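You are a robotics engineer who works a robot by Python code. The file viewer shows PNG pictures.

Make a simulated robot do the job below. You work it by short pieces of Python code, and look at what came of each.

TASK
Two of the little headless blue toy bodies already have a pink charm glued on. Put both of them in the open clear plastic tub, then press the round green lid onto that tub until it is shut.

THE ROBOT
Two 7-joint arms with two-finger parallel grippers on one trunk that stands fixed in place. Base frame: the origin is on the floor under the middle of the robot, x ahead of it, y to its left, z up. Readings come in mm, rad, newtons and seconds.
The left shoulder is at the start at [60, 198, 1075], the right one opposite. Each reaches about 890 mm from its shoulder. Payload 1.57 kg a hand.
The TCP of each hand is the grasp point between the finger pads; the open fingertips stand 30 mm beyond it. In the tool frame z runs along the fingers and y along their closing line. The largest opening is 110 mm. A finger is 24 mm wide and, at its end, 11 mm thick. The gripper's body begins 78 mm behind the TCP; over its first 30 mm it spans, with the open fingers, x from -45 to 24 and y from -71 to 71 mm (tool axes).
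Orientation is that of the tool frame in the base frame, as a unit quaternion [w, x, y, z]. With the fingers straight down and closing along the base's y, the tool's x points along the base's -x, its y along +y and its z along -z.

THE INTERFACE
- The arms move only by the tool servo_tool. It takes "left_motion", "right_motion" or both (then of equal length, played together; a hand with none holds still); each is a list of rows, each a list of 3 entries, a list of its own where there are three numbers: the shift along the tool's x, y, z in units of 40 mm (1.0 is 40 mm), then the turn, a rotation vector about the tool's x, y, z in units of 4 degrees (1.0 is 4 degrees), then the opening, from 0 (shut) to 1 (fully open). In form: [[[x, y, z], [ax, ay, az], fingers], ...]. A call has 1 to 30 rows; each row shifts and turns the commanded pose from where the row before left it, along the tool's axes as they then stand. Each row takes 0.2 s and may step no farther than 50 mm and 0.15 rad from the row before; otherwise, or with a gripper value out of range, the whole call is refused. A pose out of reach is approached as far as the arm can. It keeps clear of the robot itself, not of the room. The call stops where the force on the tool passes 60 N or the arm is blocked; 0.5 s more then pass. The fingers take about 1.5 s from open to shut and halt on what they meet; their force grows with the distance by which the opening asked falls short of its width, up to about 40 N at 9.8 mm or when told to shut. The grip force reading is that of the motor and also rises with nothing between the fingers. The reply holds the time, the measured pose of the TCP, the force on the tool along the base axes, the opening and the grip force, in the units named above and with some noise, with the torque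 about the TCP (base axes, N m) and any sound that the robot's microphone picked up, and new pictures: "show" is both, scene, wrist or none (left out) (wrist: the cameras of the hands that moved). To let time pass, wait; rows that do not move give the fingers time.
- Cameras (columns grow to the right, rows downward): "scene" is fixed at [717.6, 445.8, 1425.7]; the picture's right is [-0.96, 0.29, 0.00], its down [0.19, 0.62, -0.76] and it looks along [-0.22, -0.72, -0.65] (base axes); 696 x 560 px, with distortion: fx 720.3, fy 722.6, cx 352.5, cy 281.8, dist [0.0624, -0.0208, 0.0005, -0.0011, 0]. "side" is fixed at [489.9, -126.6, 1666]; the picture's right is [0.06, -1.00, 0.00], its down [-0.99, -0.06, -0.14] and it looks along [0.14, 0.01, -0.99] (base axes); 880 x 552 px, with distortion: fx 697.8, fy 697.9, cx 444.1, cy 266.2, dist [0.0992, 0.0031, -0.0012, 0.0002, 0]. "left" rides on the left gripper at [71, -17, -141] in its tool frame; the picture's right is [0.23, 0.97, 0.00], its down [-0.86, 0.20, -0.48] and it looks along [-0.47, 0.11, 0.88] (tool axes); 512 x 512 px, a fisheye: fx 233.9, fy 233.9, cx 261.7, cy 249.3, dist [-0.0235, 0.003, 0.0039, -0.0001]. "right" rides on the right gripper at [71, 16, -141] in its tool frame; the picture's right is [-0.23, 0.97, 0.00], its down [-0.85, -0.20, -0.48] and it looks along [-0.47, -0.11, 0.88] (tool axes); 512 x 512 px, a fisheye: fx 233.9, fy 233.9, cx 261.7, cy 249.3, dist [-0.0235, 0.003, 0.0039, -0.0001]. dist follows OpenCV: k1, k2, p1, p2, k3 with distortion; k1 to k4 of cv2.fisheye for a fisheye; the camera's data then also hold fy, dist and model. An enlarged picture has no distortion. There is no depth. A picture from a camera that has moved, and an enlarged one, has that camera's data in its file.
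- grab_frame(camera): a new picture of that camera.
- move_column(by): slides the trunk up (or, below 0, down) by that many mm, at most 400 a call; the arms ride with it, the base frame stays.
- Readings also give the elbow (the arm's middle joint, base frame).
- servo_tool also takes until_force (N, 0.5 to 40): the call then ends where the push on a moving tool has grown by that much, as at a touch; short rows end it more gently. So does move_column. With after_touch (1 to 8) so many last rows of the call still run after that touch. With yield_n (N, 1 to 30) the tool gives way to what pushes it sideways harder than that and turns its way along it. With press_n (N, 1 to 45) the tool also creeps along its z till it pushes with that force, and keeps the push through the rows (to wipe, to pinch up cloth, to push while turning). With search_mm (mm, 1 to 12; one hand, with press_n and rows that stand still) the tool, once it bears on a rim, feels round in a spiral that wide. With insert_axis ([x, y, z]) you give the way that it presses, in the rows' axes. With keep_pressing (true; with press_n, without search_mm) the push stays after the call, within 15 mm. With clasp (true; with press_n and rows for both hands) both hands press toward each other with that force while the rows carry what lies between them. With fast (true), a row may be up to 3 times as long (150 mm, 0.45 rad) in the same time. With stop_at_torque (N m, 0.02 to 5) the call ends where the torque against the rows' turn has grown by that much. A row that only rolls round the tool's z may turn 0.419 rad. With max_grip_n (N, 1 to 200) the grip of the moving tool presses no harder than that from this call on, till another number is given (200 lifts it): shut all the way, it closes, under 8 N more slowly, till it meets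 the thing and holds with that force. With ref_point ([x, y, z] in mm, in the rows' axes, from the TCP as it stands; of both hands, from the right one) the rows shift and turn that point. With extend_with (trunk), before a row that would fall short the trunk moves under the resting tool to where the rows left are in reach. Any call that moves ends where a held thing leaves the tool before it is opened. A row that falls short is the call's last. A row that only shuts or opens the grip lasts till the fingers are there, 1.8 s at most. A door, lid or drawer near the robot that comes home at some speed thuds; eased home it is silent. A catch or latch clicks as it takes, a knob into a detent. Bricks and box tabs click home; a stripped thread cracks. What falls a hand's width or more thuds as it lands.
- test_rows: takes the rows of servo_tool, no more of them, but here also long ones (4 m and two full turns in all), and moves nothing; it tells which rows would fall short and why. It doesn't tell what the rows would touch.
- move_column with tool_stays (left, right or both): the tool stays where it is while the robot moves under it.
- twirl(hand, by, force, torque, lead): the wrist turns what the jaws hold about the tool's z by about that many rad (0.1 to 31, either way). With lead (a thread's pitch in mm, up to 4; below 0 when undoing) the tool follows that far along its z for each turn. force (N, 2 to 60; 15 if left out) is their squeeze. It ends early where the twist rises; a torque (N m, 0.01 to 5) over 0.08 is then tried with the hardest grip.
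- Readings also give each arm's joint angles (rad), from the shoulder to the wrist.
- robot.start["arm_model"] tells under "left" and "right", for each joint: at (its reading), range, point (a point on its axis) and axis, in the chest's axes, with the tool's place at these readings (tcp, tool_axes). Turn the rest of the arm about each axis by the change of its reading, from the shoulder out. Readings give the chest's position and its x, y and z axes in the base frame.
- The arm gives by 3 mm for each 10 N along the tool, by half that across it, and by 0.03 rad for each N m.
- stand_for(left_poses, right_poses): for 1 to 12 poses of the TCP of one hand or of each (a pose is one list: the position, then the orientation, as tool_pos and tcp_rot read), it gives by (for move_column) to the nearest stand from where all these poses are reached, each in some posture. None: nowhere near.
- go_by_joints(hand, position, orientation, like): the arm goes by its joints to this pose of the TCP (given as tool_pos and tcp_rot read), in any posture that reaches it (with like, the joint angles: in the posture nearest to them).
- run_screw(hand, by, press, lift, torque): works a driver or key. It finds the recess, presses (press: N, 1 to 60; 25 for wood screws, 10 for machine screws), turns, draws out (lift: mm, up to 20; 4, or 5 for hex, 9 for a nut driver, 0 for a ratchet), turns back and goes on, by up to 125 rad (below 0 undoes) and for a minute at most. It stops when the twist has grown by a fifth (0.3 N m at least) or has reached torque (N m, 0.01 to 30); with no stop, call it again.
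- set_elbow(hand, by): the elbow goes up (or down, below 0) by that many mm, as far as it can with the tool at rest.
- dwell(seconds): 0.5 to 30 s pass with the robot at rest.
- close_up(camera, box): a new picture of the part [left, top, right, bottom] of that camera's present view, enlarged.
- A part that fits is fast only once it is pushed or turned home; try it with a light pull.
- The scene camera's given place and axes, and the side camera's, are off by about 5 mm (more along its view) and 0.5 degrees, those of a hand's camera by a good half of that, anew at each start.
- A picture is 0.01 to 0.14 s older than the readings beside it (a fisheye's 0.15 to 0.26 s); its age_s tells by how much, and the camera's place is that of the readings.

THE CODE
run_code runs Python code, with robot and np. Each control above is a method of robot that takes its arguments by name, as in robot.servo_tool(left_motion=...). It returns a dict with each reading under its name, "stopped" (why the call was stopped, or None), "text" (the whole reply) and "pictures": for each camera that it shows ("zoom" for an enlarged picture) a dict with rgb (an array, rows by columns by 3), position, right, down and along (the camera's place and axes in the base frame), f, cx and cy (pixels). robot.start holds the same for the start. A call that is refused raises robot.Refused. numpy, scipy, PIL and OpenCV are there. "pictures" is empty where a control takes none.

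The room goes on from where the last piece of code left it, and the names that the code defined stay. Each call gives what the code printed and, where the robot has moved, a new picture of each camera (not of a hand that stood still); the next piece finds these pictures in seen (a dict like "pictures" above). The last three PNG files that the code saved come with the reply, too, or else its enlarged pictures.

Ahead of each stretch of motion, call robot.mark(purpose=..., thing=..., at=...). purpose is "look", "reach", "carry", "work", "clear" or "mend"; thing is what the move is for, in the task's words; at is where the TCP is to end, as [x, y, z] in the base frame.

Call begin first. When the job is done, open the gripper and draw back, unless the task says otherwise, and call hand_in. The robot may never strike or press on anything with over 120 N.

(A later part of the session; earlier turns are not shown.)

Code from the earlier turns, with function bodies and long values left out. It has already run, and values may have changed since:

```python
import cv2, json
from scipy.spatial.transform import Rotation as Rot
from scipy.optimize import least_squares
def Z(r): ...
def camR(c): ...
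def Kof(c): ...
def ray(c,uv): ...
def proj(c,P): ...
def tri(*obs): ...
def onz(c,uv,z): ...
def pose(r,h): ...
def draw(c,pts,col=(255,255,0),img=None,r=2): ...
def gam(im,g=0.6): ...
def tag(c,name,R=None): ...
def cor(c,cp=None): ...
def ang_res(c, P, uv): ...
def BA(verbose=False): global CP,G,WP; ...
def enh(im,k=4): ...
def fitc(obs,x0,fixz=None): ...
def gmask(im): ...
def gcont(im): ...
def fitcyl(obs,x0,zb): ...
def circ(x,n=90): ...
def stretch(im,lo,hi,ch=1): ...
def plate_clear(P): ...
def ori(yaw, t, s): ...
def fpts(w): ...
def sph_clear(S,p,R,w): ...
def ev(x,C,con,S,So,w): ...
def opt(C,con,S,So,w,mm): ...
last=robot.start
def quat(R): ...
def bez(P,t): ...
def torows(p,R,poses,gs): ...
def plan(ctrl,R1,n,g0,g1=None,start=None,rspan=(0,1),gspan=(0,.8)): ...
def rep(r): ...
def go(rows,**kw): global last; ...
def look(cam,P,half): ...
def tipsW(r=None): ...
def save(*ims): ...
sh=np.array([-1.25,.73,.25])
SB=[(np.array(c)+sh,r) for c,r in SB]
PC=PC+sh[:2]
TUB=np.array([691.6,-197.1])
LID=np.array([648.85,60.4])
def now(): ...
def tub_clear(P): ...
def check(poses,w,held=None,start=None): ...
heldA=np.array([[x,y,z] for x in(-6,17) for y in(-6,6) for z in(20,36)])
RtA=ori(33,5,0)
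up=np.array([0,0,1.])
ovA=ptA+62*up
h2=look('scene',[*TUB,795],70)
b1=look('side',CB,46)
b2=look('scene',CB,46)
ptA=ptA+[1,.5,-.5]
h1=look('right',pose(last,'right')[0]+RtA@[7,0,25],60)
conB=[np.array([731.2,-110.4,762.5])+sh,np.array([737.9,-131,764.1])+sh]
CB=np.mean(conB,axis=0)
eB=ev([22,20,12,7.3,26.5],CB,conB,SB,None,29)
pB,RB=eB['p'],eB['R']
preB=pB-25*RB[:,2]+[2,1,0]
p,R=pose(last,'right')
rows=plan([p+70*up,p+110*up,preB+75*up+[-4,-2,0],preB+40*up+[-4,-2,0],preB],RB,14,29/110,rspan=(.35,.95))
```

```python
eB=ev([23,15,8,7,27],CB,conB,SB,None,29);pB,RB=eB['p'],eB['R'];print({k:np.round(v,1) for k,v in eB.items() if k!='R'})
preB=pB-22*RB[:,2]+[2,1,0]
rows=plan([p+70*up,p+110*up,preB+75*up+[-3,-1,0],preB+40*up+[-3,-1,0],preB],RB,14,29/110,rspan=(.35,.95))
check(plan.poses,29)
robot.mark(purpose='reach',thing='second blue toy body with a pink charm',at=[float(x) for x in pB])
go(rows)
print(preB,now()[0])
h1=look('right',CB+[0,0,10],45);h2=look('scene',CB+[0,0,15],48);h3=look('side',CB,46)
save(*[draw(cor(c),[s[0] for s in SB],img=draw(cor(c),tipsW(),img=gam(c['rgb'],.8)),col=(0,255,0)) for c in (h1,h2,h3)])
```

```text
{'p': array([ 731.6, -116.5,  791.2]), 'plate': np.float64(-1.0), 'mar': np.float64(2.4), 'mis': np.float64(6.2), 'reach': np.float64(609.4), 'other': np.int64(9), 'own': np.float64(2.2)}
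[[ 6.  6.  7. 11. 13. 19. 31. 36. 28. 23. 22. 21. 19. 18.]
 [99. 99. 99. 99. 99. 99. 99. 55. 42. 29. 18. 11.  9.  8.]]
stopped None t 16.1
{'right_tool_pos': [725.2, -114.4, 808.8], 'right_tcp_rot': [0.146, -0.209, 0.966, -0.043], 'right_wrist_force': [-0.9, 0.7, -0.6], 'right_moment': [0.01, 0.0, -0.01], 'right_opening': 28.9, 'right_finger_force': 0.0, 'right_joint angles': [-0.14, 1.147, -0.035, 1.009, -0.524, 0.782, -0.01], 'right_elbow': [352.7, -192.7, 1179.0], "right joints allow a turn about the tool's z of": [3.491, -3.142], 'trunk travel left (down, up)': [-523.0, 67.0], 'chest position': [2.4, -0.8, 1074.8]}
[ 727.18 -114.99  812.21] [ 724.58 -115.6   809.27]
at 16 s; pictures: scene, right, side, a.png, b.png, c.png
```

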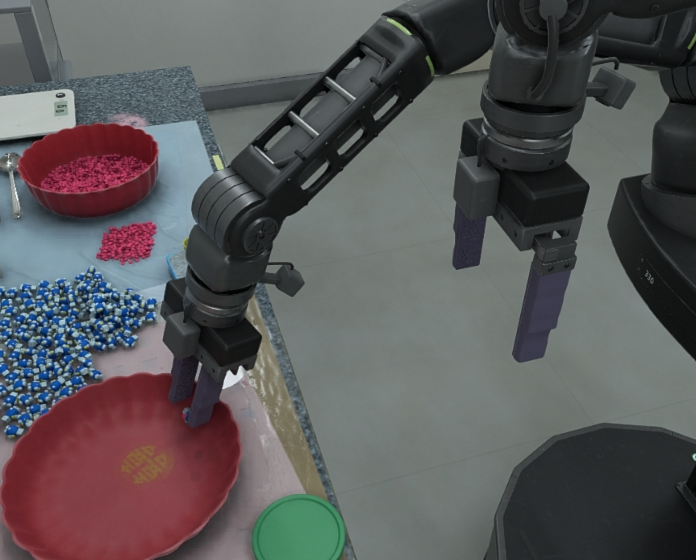

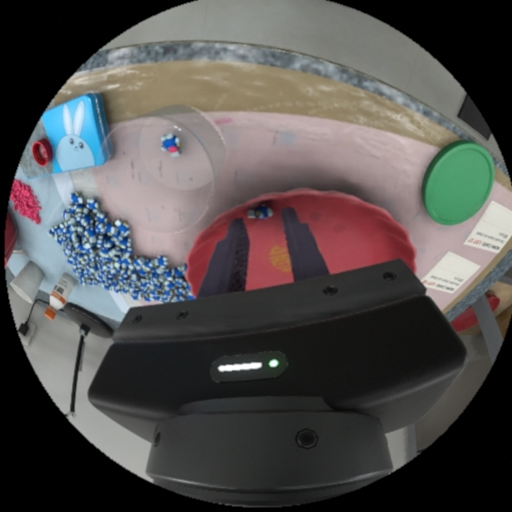

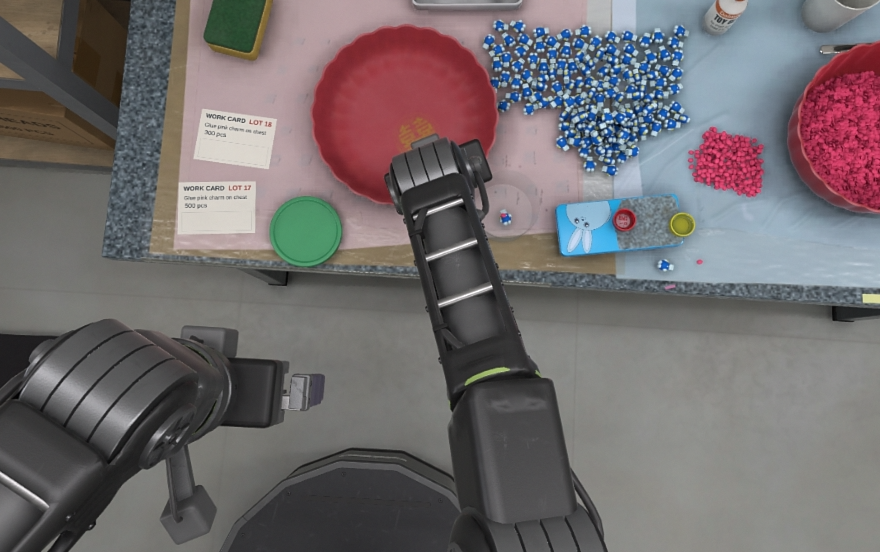

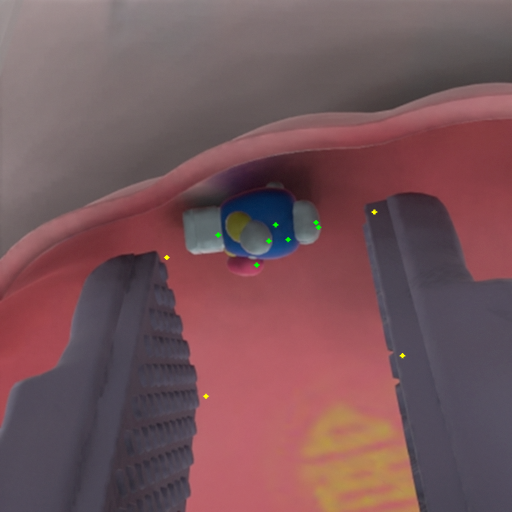

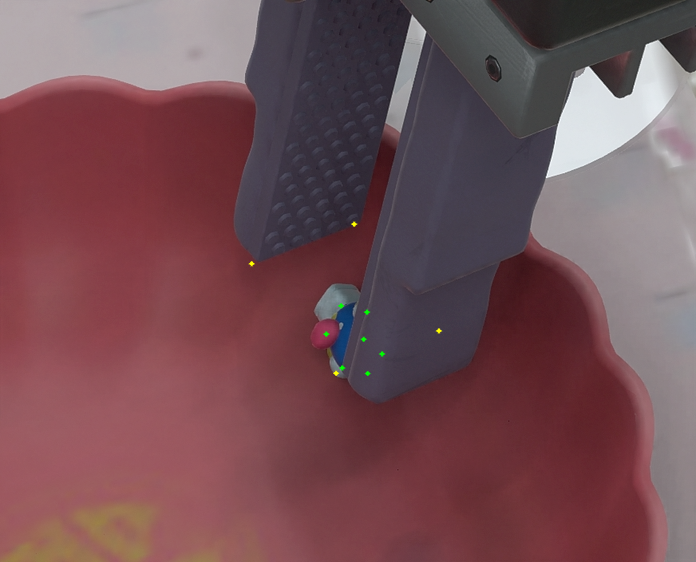

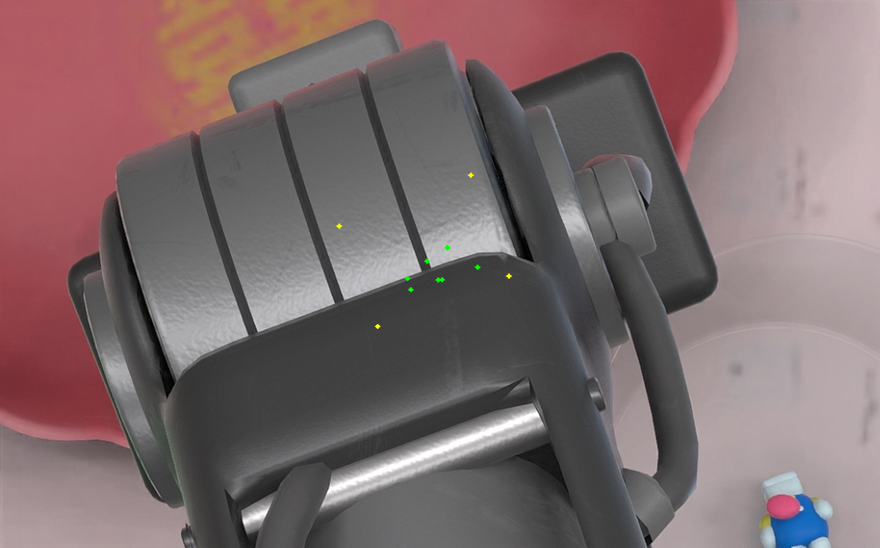

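```python
def truepose(hobs,fobs,circles=()):
    # hobs: (pic,uv,worldpoint); fobs:(pic,uv,toolpoint); circles:(pic,uvs,[x,y,z,r])
    pn,Rn=now();pm,Rm=pose(last,'right')
    def mv(c,p,R):
        c=cor(c);Q=R@Rn.T;d=dict(c);d['position']=p+Q@(c['position']-pn)
        for k in('right','down','along'): d[k]=Q@c[k]
        return d
    def f(x):
        p=pm+x[:3];R=Rot.from_rotvec(np.radians(x[3:])).as_matrix()@Rm
        r=list(x[:3]/2)+list(x[3:]/.3)
        for c,uv,P in hobs: r+=list(ang_res(mv(c,p,R),np.array(P),uv)[0]/.4)
        for c,uv,q in fobs: r+=list(ang_res(cor(c),p+R@q,uv)[0]/.4)
        for c,uv,C in circles: r+=list((np.linalg.norm(onz(mv(c,p,R),uv,C[2])[:,:2]-C[:2],axis=1)-C[3])/.5)
        return r
    s=least_squares(f,np.zeros(6));print('pose corr',s.x,'res',s.fun[6:].round(1))
    return pm+s.x[:3],Rot.from_rotvec(np.radians(s.x[3:])).as_matrix()@Rm
w=28.9/2+.8
pt,Rt=truepose([(h1,(256,237),WP['B hand']),(h1,(245,263),WP['charmB'])],[(h2,(260,262),[-11.5,-w,30.2]),(h2,(361,221),[11.5,-w,30.2]),(h2,(348,376),[-11.5,w,30.2])])
print(pt,pB-pt,(np.array(conB)-pt)@Rt)
t5=look('side',[*TUB,790],46);t6=look('scene',[*TUB,780],50);h4=look('right',[*TUB,790],62)
save(*[draw(cor(c),np.r_[circ([*TUB,807.5,44],36),circ([*TUB,751.7,38.8],36)],img=enh(c['rgb'],2),r=1) for c in (t5,t6,h4)])
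```

```text
pose corr [-1.55  0.93  0.75 -0.24 -0.05  0.14] res [-0.9  0.9 -0.7  0.8 -0.2  0.1 -0.   0.8 -1.7 -2.1]
[ 723.65 -113.47  809.55] [  7.92  -3.02 -18.38] [[  5.26   7.91  46.42]
 [  7.66 -13.66  47.43]]
at 16 s; pictures: a.png, b.png, c.png
```

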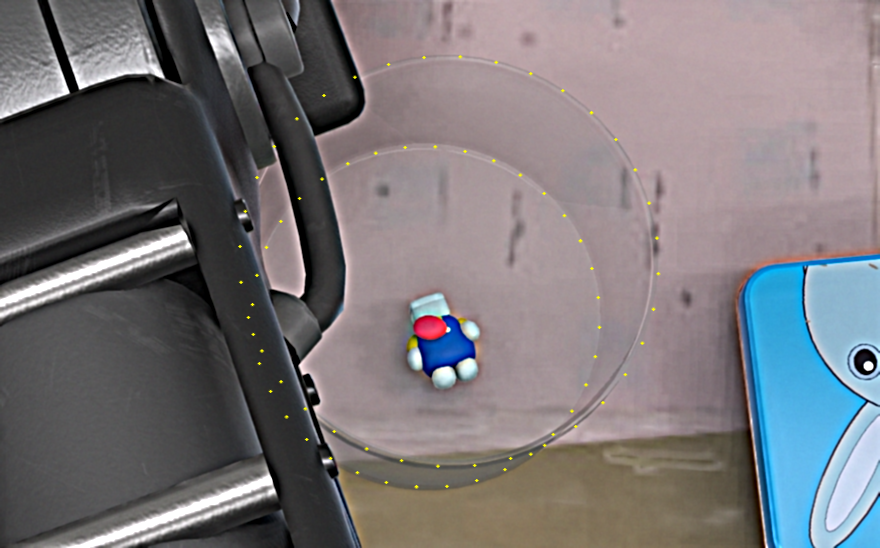

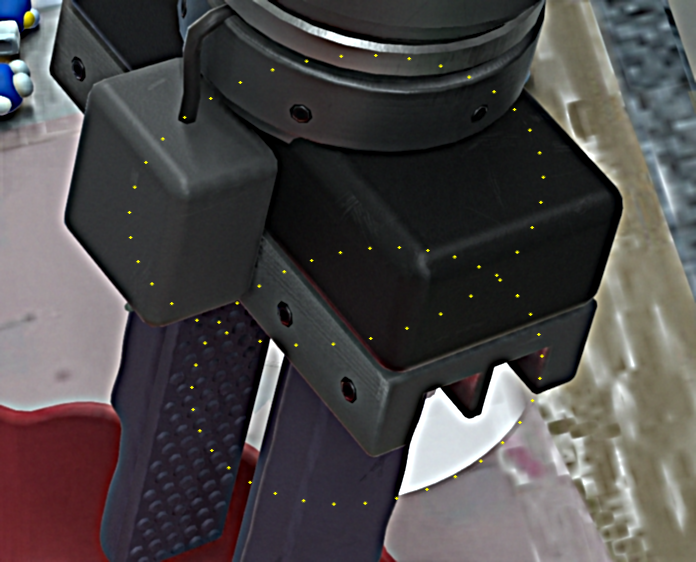

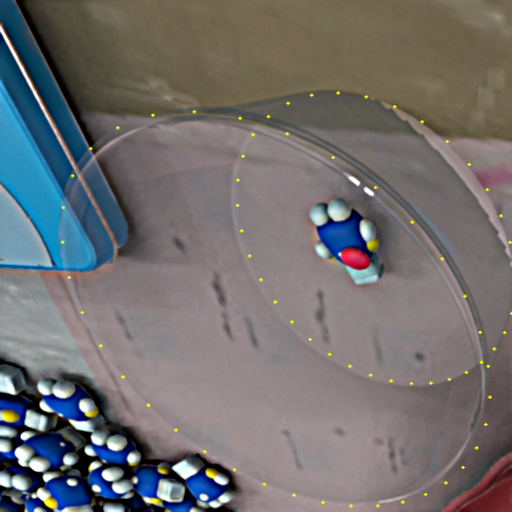

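```python
p,R=pose(last,'right');d=np.array([7.8,-2.8,-18.4])
robot.mark(purpose='reach',thing='second blue toy body with a pink charm',at=[float(x) for x in pB])
go(plan([p+d-14*RB[:,2],p+d],None,6,29/110),until_force=2.5)
h1=look('right',CB+[0,0,5],45);h2=look('scene',CB+[0,0,10],48)
save(*[draw(cor(c),[s[0] for s in SB],img=draw(cor(c),tipsW(),img=gam(c['rgb'],.7)),col=(0,255,0),r=1) for c in (h1,h2)])
```

```text
stopped stopped in row 6 (right hand): the force on the tool changed by as much as was asked; the commanded pose now lies on the row's line, as far along as the tool got t 17.9
{'right_tool_pos': [731.7, -117.5, 792.9], 'right_tcp_rot': [0.145, -0.209, 0.966, -0.043], 'right_wrist_force': [0.3, 0.0, -0.3], 'right_moment': [-0.01, -0.01, 0.03], 'right_opening': 28.9, 'right_finger_force': 0.4, 'right_joint angles': [-0.124, 1.199, -0.033, 0.949, -0.52, 0.784, -0.028], 'right_elbow': [358.9, -192.4, 1159.6], "right joints allow a turn about the tool's z of": [3.491, -3.142], 'trunk travel left (down, up)': [-523.0, 67.0], 'chest position': [2.4, -0.8, 1074.8], 'stopped in row 6 (right hand)': "the force on the tool changed by as much as was asked; the commanded pose now lies on the row's line, as far along as the tool got"}
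at 18 s; pictures: scene, right, side, a.png, b.png
```

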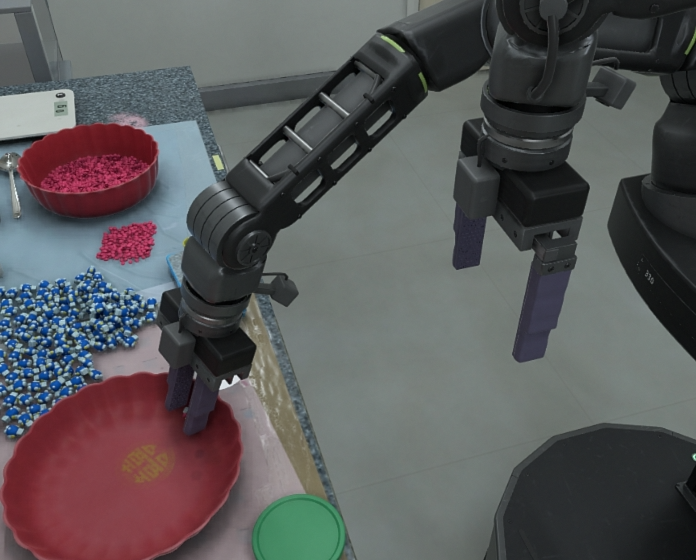

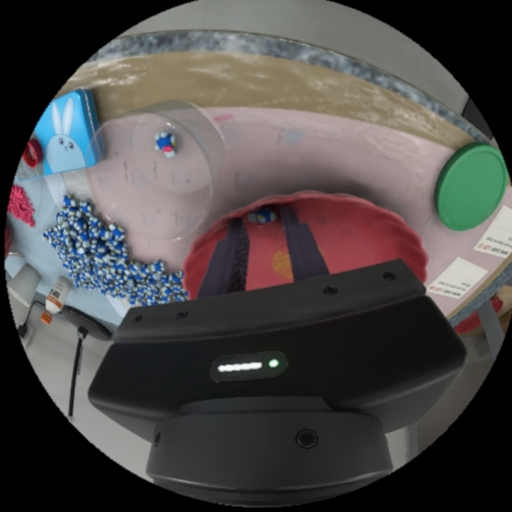

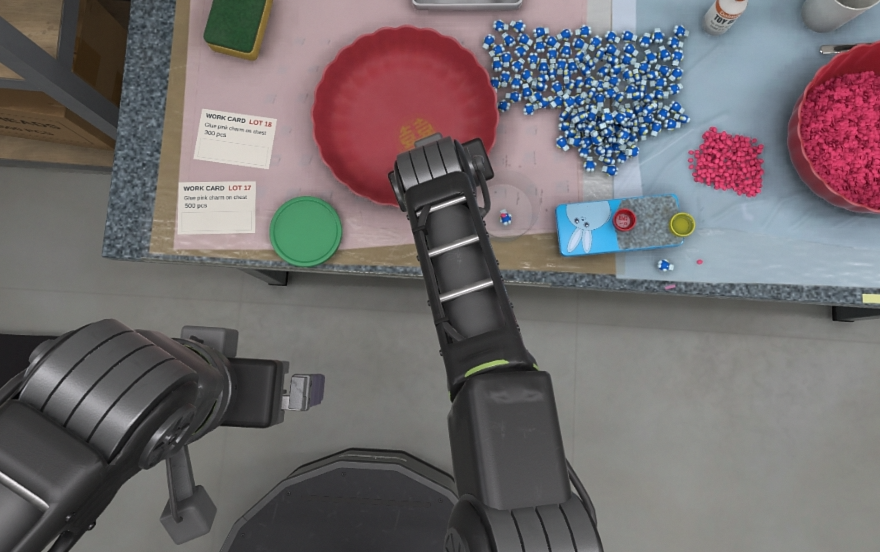

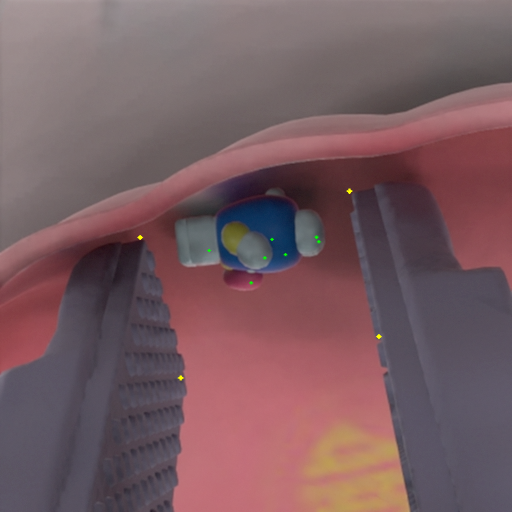

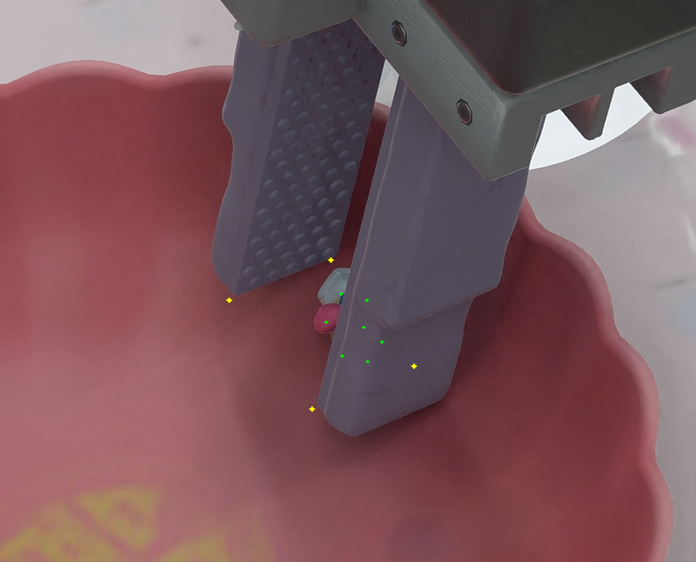

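```python
pt,Rt=truepose([(h1,(255,250),WP['B hand']),(h1,(243,279),WP['charmB'])],[(h2,(238,294),[-11.5,-w,30.2]),(h2,(339,254),[11.5,-w,30.2]),(h2,(319,402),[-11.5,w,30.2])])
print(pt,pB-pt);print((np.array(conB)-pt)@Rt);print((np.array([s[0] for s in SB])-pt)@Rt)
def handcam(c,p,R):
    pn,Rn=now();c=cor(c);Q=R@Rn.T;d=dict(c);d['position']=p+Q@(c['position']-pn)
    for k in('right','down','along'): d[k]=Q@c[k]
    return d
P,e=tri((handcam(h1,pt,Rt),(243,279)),(cor(h2),(328,319)));print(P,e,(P-pt)@Rt)
for ww in (29,22):
    Q=fpts(ww);c=plate_clear(pt+Q@Rt.T);i=np.argsort(c)[:4];print(ww,Q[i],c[i])
```

```text
pose corr [-1.73  1.99  3.6   0.04  0.03 -0.06] res [-0.1  0.9 -0.1  0.  -0.7 -0.2 -0.6 -0.1  0.3  0.2]
[ 729.97 -115.51  796.5 ] [ 1.6  -0.98 -5.33]
[[  6.44  10.14  32.07]
 [  8.74 -11.44  32.99]]
[[ 7.7   1.16 33.09]
 [ 7.49  7.48 30.75]
 [ 5.03  7.54 35.21]
 [ 7.8   0.04 26.26]
 [ 3.07  2.25 38.06]
 [ 8.17 -7.97 32.84]
 [ 1.86 -3.23 33.04]]
[ 738.99 -119.98  765.63] [0.07, 0.07] [ 2.1  -3.18 32.25]
29 [[ 11.04 -22.5   30.  ]
 [ 11.04 -25.5   27.  ]
 [ 12.   -14.5   30.  ]
 [ 12.   -26.5   20.  ]] [2.73 3.12 3.76 4.5 ]
22 [[ 11.04 -19.    30.  ]
 [ 11.04 -22.    27.  ]
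 [ 12.   -11.    30.  ]
 [ 12.    11.    30.  ]] [3.63 4.35 4.4  5.22]
at 18 s; pictures: none, as the robot has not moved
```

```python
k1=look('right',WP['dark'],30);k2=look('right',WP['eye1'],24);k3=look('right',WP['pink'],24);k4=look('right',[*LID,755],48);k5=look('right',CB,26)
k6=look('scene',CB+[0,0,3],26)
def ov(c,pts): return draw(handcam(c,pt,Rt),pts,img=gam(c['rgb'],.75),r=1)
save(np.vstack([np.hstack([ov(k1,[WP['dark']]),ov(k2,[WP['eye1'],WP['eye2']])]),np.hstack([ov(k3,[WP['pink']]),ov(k4,np.r_[circ([*LID,759,46.6],36),circ([*LID,750.5,46.6],36)])])]),
 cv2.resize(ov(k5,np.r_[[s[0] for s in SB],pt+np.array([[x,y,30.2] for x in(-11.5,11.5) for y in(-w,w)])@Rt.T]),None,fx=2,fy=2),
 draw(cor(k6),np.r_[[s[0] for s in SB],pt+np.array([[x,y,30.2] for x in(-11.5,11.5) for y in(-w,w)])@Rt.T],img=gam(k6['rgb'],.6),r=1))
```

```text
at 18 s; pictures: a.png, b.png, c.png
```

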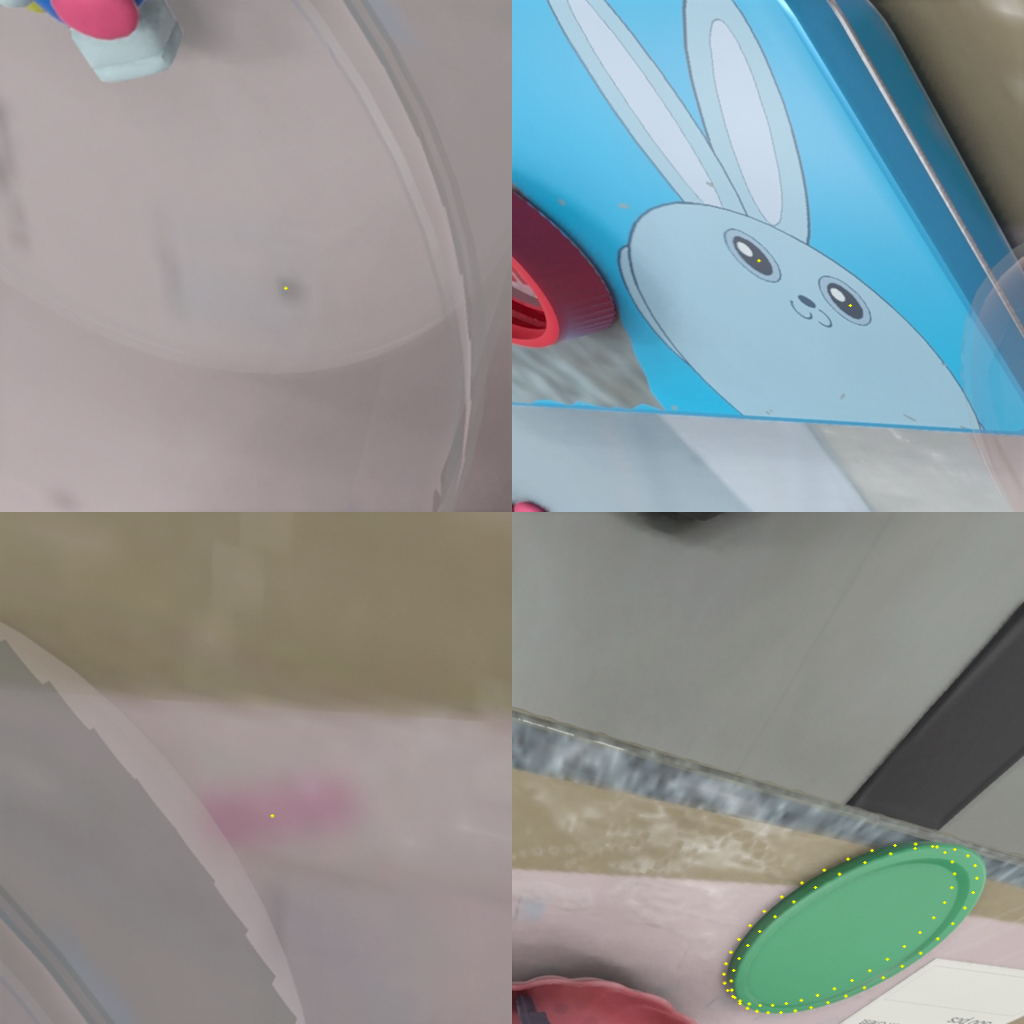

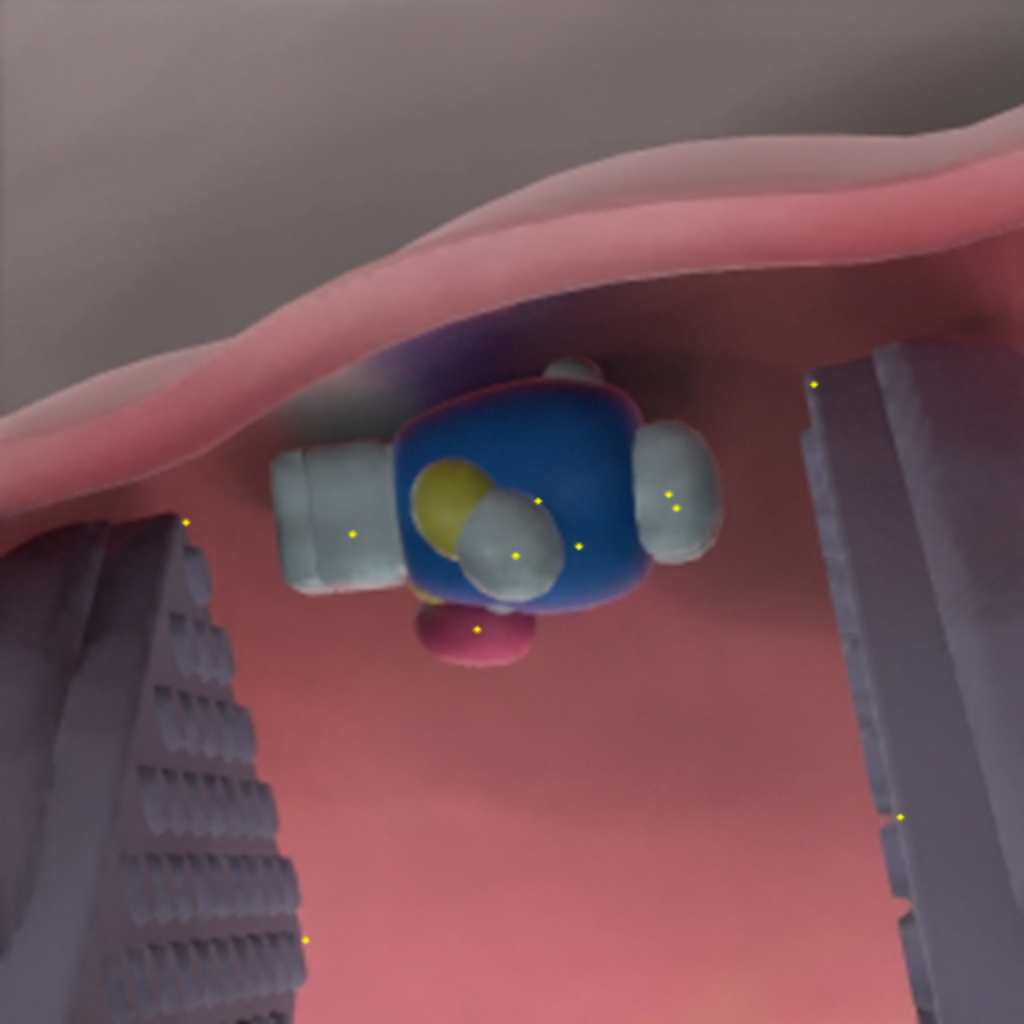

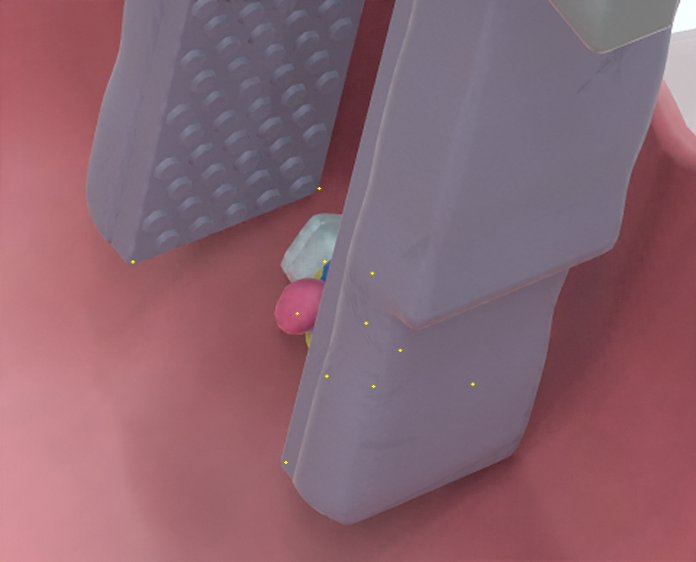

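```python
def platefit():
    z=tag(Z(robot.close_up(camera='side',box=[305,15,505,215])),'side');im=z['rgb'].astype(int)
    m=((im[...,0]>1.45*im[...,1])&(im[...,0]>1.3*im[...,2])).astype(np.uint8)
    m=cv2.morphologyEx(m,cv2.MORPH_CLOSE,np.ones((5,5)))
    c=max(cv2.findContours(m,cv2.RETR_EXTERNAL,cv2.CHAIN_APPROX_NONE)[0],key=len)[:,0].astype(float)
    r=np.linalg.norm(onz(cor(z),c,789.25)[:,:2]-PC,axis=1)
    return fitc([(z,c[r>116][::3])],[800,-60,789,115],fixz=789.25)
pf=platefit();print(pf,PC)
PC0=PC.copy();PC=pf[0][:2]
def fpts(w):
    L=[]
    for sg in(-1,1):
        for x in np.linspace(-12,12,5):
            L+=[(x,sg*w/2,30),(x,sg*(w/2+11),30)]
            for z in (20,10,0,-10,-20,-40): L+=[(x,sg*w/2,z),(x,sg*(w/2+(12 if z>5 else 17)),z)]
    return np.array(L)
Q=fpts(29);c=plate_clear(pt+Q@Rt.T);i=np.argsort(c)[:3];print(Q[i],c[i],pt+Q[i]@Rt.T)
db=np.array([-.5,0,.4])
SB2=[(c+db,r) for c,r in SB]
conB2=[np.array([729.5,-110.9,763.9])+sh+db,np.array([741.5,-129.8,763.5])+sh+db];CB2=np.mean(conB2,axis=0)
for x in ([23,15,8,7,27],[28,15,8,7.5,27],[31,15,6,7.5,27],[33,15,5,7.5,27],[33,15,8,7.5,27],[33,15,3,7.5,26.5],[36,15,3,7.5,26.5],[33,18,3,8,26.5]):
    e=ev(x,CB2,conB2,SB2,None,29);print(x,{k:np.round(v,1).tolist() for k,v in e.items() if k!='R'},((np.array(conB2)-e['p'])@e['R']).round(1).tolist())
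```

```text
(array([803.72, -60.66, 789.25, 120.78]), np.float64(1.16)) [804.95 -59.97]
[[ 12.  -25.5  30. ]
 [ 12.   25.5  30. ]
 [ 12.  -14.5  30. ]] [2.03 4.38 4.83] [[ 738.41 -144.34  768.36]
 [ 718.49  -97.96  761.08]
 [ 734.12 -134.34  766.79]]
[23, 15, 8, 7, 27] {'p': [732.0, -116.1, 792.0], 'plate': -0.6, 'mar': 0.9, 'mis': 13.0, 'reach': 609.8, 'other': 9, 'own': 2.3} [[8.3, 10.9, 24.9], [5.7, -10.9, 29.1]]
[28, 15, 8, 7.5, 27] {'p': [732.1, -116.1, 792.1], 'plate': 0.2, 'mar': 1.1, 'mis': 10.0, 'reach': 608.8, 'other': 9, 'own': 2.4} [[7.9, 11.0, 25.1], [7.1, -11.0, 28.9]]
[31, 15, 6, 7.5, 27] {'p': [732.5, -117.0, 792.2], 'plate': 0.6, 'mar': 1.6, 'mis': 7.2, 'reach': 611.9, 'other': 9, 'own': 2.5} [[7.4, 11.1, 25.6], [7.6, -11.1, 28.4]]
[33, 15, 5, 7.5, 27] {'p': [732.6, -117.4, 792.3], 'plate': 0.7, 'mar': 1.9, 'mis': 6.1, 'reach': 614.0, 'other': 9, 'own': 2.6} [[7.1, 11.1, 25.9], [7.9, -11.1, 28.1]]
[33, 15, 8, 7.5, 27] {'p': [731.8, -116.2, 792.1], 'plate': -0.5, 'mar': 1.3, 'mis': 9.0, 'reach': 608.1, 'other': 9, 'own': 2.6} [[6.9, 11.1, 25.3], [8.1, -11.1, 28.7]]
[33, 15, 3, 7.5, 26.5] {'p': [733.3, -118.2, 791.9], 'plate': 0.4, 'mar': 2.7, 'mis': 4.1, 'reach': 618.3, 'other': 9, 'own': 2.6} [[7.2, 11.2, 25.8], [7.8, -11.2, 27.2]]
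[36, 15, 3, 7.5, 26.5] {'p': [733.2, -118.2, 791.9], 'plate': 0.6, 'mar': 2.1, 'mis': 5.4, 'reach': 619.3, 'other': 9, 'own': 2.8} [[6.6, 11.1, 25.9], [8.4, -11.1, 27.1]]
[33, 18, 3, 8, 26.5] {'p': [732.5, -118.7, 792.0], 'plate': 0.8, 'mar': 2.1, 'mis': 4.1, 'reach': 607.1, 'other': 9, 'own': 2.6} [[7.6, 11.2, 25.8], [8.4, -11.2, 27.2]]
at 18 s; pictures: 126_zoom.png
```

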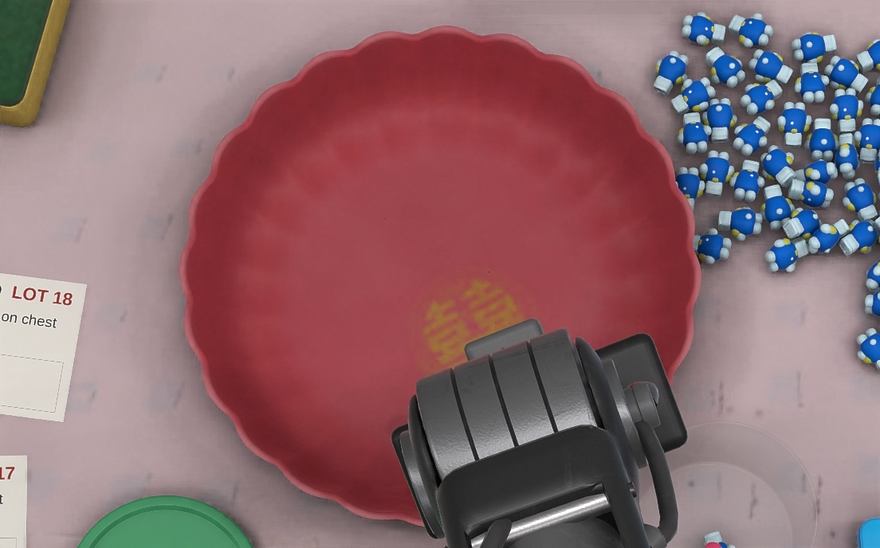

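```python
pt,Rt=truepose([(k1,(288,290),WP['dark']),(k2,(846-512,301),WP['eye1']),(k2,(753-512,255),WP['eye2']),(k3,(280,812-512),WP['pink'])],[(k6,(134,263),[-11.5,-w,30.2]),(k6,(319,190),[11.5,-w,30.2]),(k6,(282,467),[-11.5,w,30.2])])
Pc,e=tri((handcam(k5,pt,Rt),(238,315)),(cor(k6),(300,306)));print(pt,Pc,e,Pc-WP['charmB'],(Pc-pt)@Rt)
db=Pc-WP['charmB']
SB2=[(c+db,r) for c,r in SB]
conB2=[np.array([729.5,-110.9,763.9])+sh+db,np.array([741.5,-129.8,763.5])+sh+db];CB2=np.mean(conB2,axis=0)
eB=ev([33,15,4,7.5,26.5],CB2,conB2,SB2,None,29);pB,RB=eB['p'],eB['R'];print(eB)
d=pB-pt+[0,0,-.5];print(d)
p,R=pose(last,'right')
robot.mark(purpose='reach',thing='second blue toy body with a pink charm',at=[float(x) for x in pB])
go(plan([p+d*[.8,.8,.2],p+d],RB@Rt.T@R,5,29/110,rspan=(0,.8)),until_force=2.5)
k1=look('right',WP['dark'],30);k2=look('right',WP['eye1'],24);k3=look('right',WP['pink'],24);k5=look('right',CB,26);k6=look('scene',CB+[0,0,3],26)
pt,Rt=pB,RB
def tp(): return pt+np.array([[x,y,30.2] for x in(-11.5,11.5) for y in(-w,w)])@Rt.T
save(np.vstack([np.hstack([ov(k1,[WP['dark']]),ov(k2,[WP['eye1'],WP['eye2']])]),np.hstack([ov(k3,[WP['pink']]),ov(k5,np.r_[[s[0] for s in SB2],tp()])])]),
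 draw(cor(k6),np.r_[[s[0] for s in SB2],tp()],img=gam(k6['rgb'],.6),r=1))
```

```text
pose corr [-1.45  1.32  2.35 -0.03  0.    0.17] res [ 0.1 -0.1  0.1  0.2  0.2  0.2  0.1  0.6 -0.9  0.6 -0.7  0.3  0.6 -0.4]
[ 730.25 -116.18  795.25] [ 738.95 -120.75  764.92] [0.09, 0.09] [-0.58 -0.75 -0.17] [ 2.3  -3.21 31.65]
{'p': array([ 732.95, -118.54,  791.25]), 'R': array([[-0.8 , -0.54,  0.25],
       [-0.54,  0.84,  0.08],
       [-0.26, -0.07, -0.96]]), 'plate': np.float64(-0.12826474598829882), 'mar': np.float64(2.58280395637631), 'mis': np.float64(5.057805625156355), 'reach': np.float64(616.1161999750558), 'other': 9, 'own': np.float64(2.605530060400639)}
[ 2.7  -2.37 -4.51]
stopped stopped in row 4 (right hand): the force on the tool changed by as much as was asked; the commanded pose now lies on the row's line, as far along as the tool got t 19.2
{'right_tool_pos': [733.7, -118.3, 791.9], 'right_tcp_rot': [0.138, -0.254, 0.957, -0.012], 'right_wrist_force': [0.3, 0.8, -0.2], 'right_moment': [0.01, -0.04, 0.01], 'right_opening': 28.9, 'right_finger_force': 0.0, 'right_joint angles': [-0.058, 1.22, 0.047, 0.89, -0.489, 0.826, -0.202], 'right_elbow': [362.4, -204.3, 1152.8], "right joints allow a turn about the tool's z of": [3.665, -2.967], 'trunk travel left (down, up)': [-523.0, 67.0], 'chest position': [2.4, -0.9, 1074.8], 'stopped in row 4 (right hand)': "the force on the tool changed by as much as was asked; the commanded pose now lies on the row's line, as far along as the tool got"}
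at 19 s; pictures: scene, right, side, a.png, b.png
```

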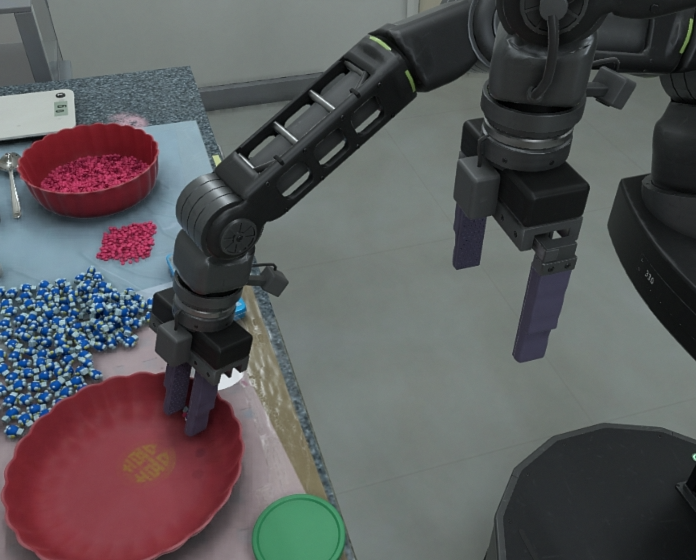

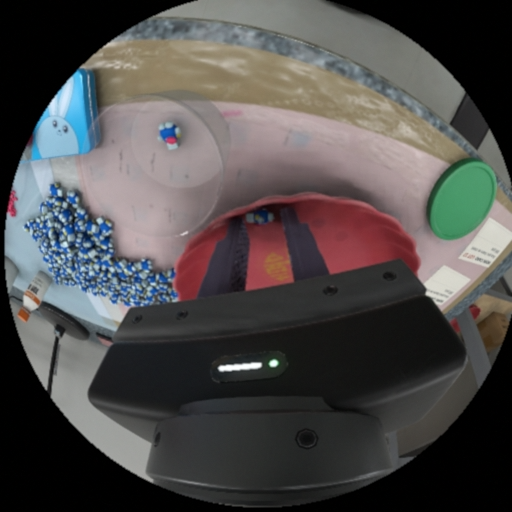

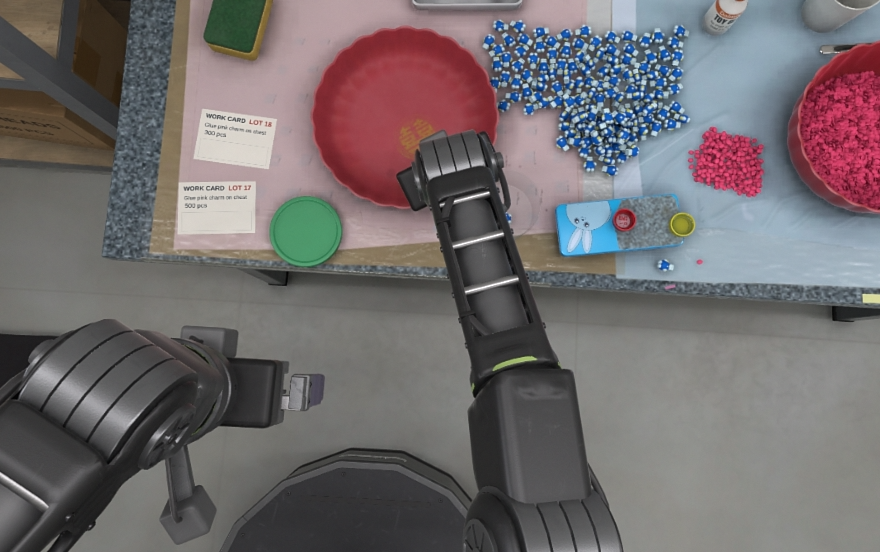

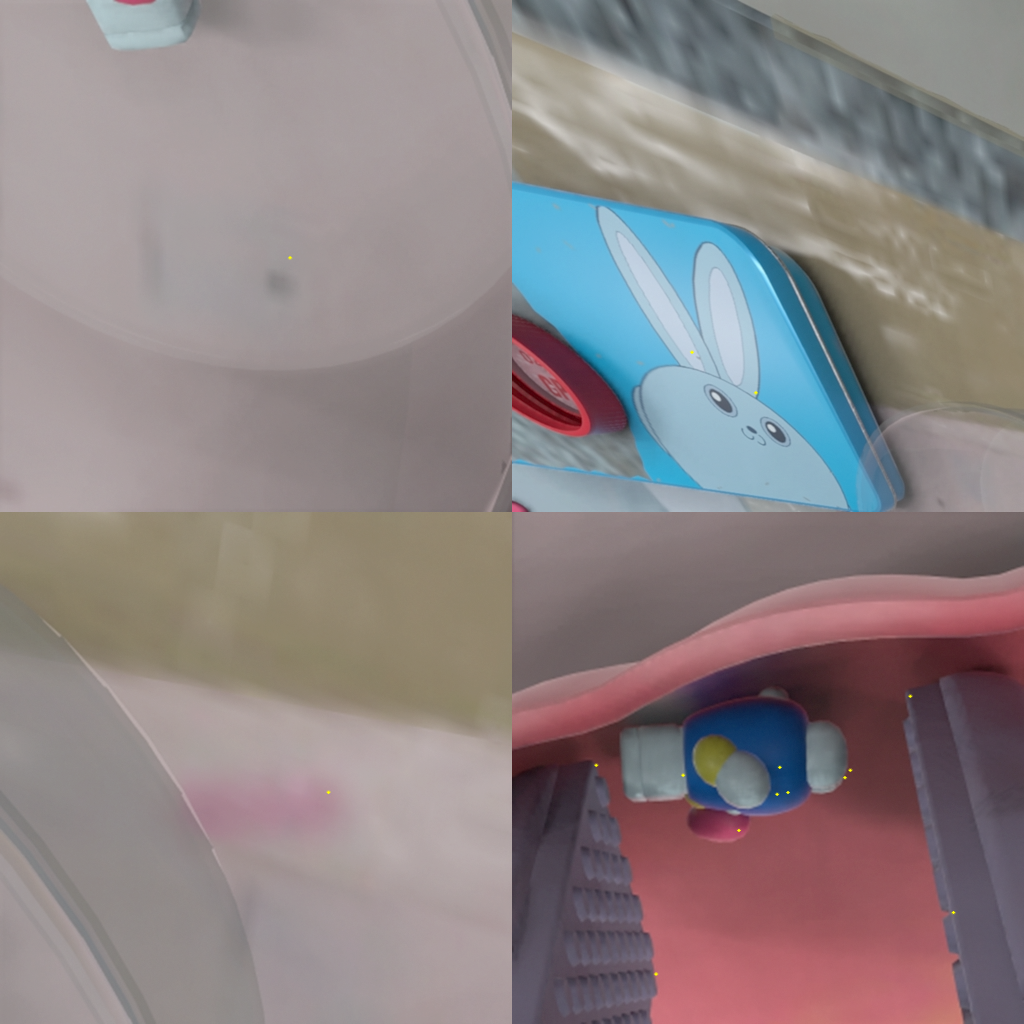

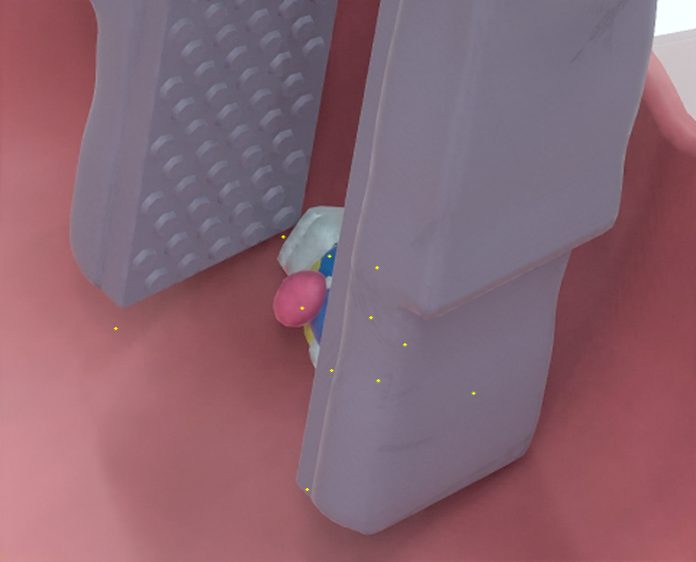

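```python
pt,Rt=truepose([(k1,(280,284),WP['dark']),(k2,(775-512,431),WP['eye1']),(k2,(720-512,400),WP['eye2']),(k3,(266,806-512),WP['pink'])],[(k6,(124,308),[-11.5,-w,30.2]),(k6,(300,221),[11.5,-w,30.2]),(k6,(297,484),[-11.5,w,30.2])])
Pc,e=tri((handcam(k5,pt,Rt),(718-512,823-512)),(cor(k6),(299,299)));print(pt,Pc,e,Pc-WP['charmB'],(Pc-pt)@Rt)
db=Pc-WP['charmB']
SB2=[(c+db,r) for c,r in SB]
print((np.array([s[0] for s in SB2])-pt)@Rt)
pf=platefit();print(pf,PC);PC=pf[0][:2]
Q=fpts(29);c=plate_clear(pt+Q@Rt.T);i=np.argsort(c)[:4];print(Q[i],c[i],pt+Q[i]@Rt.T,np.linalg.norm((pt+Q[i]@Rt.T)[:,:2]-PC,axis=1))
print('tub',tub_clear(pt+Q@Rt.T).min())
save(cv2.resize(ov(k5,np.r_[[s[0] for s in SB2],tp()]),None,fx=2,fy=2),draw(cor(k6),np.r_[[s[0] for s in SB2],tp()],img=gam(k6['rgb'],.6),r=1))
```

```text
pose corr [-1.75  1.03  0.94  0.01  0.04  0.3 ] res [ 0.1 -0.2  0.3  0.5  0.1  0.  -0.2  0.7 -0.7 -0.  -0.9  0.4  0.4 -0. ]
[ 731.95 -117.27  792.84] [ 739.07 -122.06  764.74] [0.1, 0.1] [-0.46 -2.06 -0.34] [ 3.69 -5.03 28.71]
[[ 9.2  -0.05 29.2 ]
 [ 8.41  6.39 27.35]
 [ 6.    5.89 31.81]
 [ 9.34 -0.63 22.31]
 [ 4.54  0.25 34.25]
 [10.47 -9.06 28.25]
 [ 3.77 -4.93 28.83]]
(array([802.25, -60.7 , 789.25, 120.89]), np.float64(1.15)) [803.72 -60.66]
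[[ 12.  -25.5  30. ]
 [ 12.   25.5  30. ]
 [ 12.   14.5  30. ]
 [ 12.  -14.5  30. ]] [1.28 1.93 2.98 3.02] [[ 742.51 -143.87  763.25]
 [ 717.63  -99.6   758.53]
 [ 723.   -109.15  759.55]
 [ 737.14 -134.32  762.24]] [102.41  93.13  92.89  98.28]
tub 17.22999647081911
at 19 s; pictures: a.png, b.png
```

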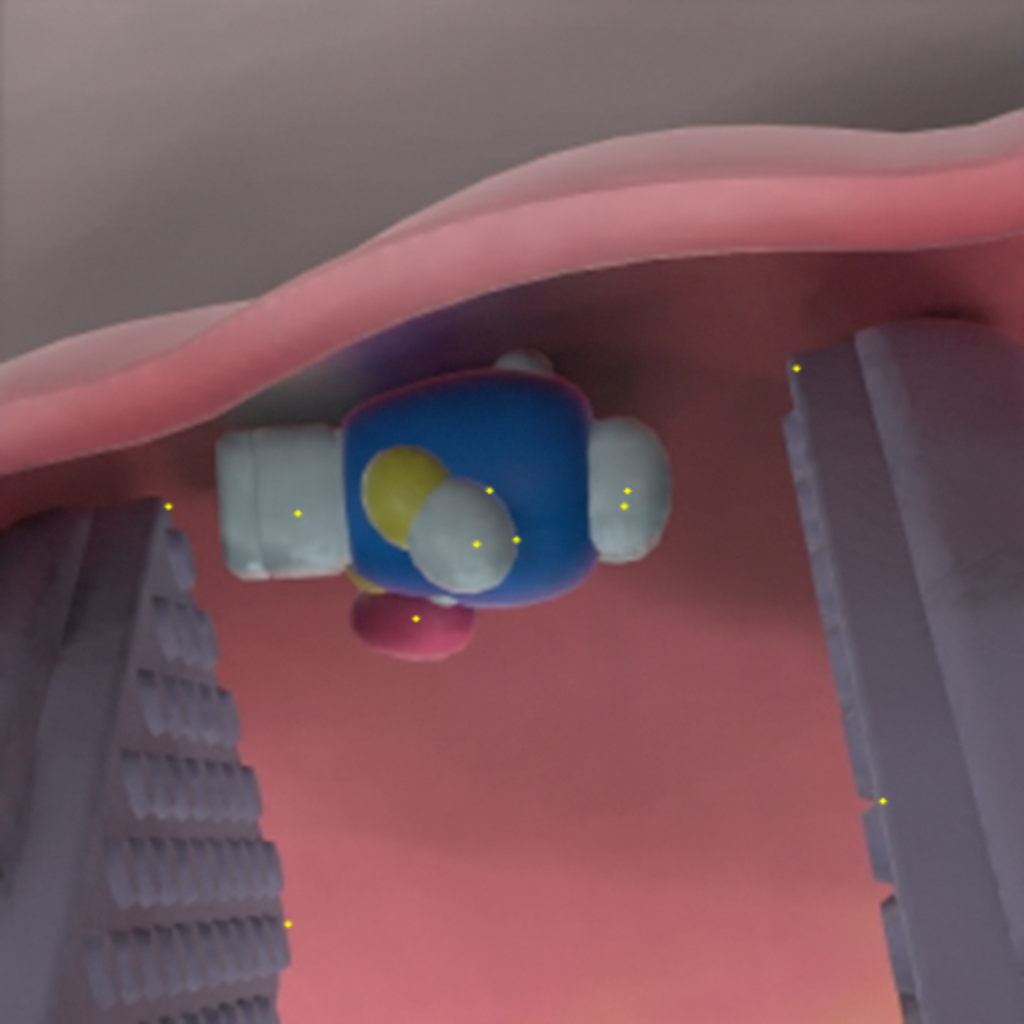

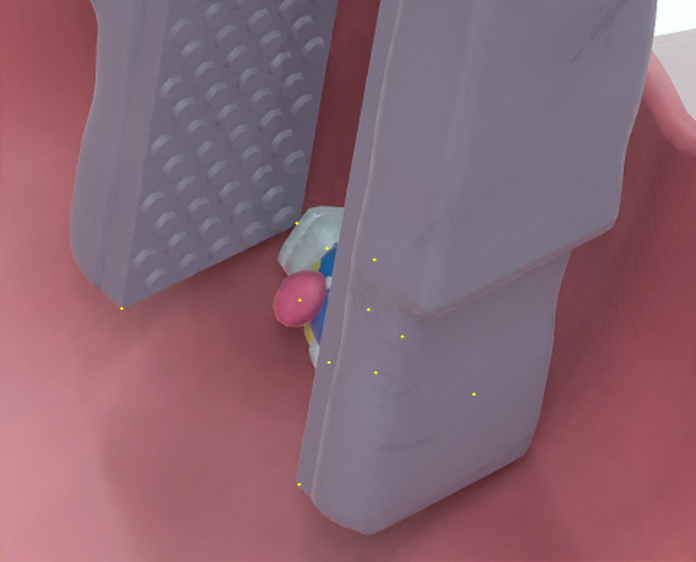

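```python
robot.mark(purpose='reach',thing='second blue toy body with a pink charm',at=[float(x) for x in pose(last,'right')[0]])
go([[[0,0,0],[0,0,0],0]],max_grip_n=10)
k5=look('right',CB,26);k6=look('scene',CB+[0,0,3],26)
save(cv2.resize(gam(k5['rgb'],.7),None,fx=2,fy=2),gam(k6['rgb'],.6))
```

```text
stopped None t 20.3
{'right_tool_pos': [732.7, -118.0, 792.2], 'right_tcp_rot': [0.138, -0.254, 0.957, -0.012], 'right_wrist_force': [-0.2, 1.3, 0.5], 'right_mean force': [0.03, -0.13, -0.03], 'right_moment': [0.01, 0.0, 0.0], 'right_opening': 21.5, 'right_finger_force': 7.0, 'right_joint angles': [-0.059, 1.216, 0.045, 0.895, -0.49, 0.822, -0.199], 'right_elbow': [361.7, -203.5, 1145.3], "right joints allow a turn about the tool's z of": [3.665, -2.967], 'trunk travel left (down, up)': [-523.0, 67.0], 'chest position': [2.5, -0.9, 1074.8]}
at 20 s; pictures: scene, right, side, a.png, b.png
```

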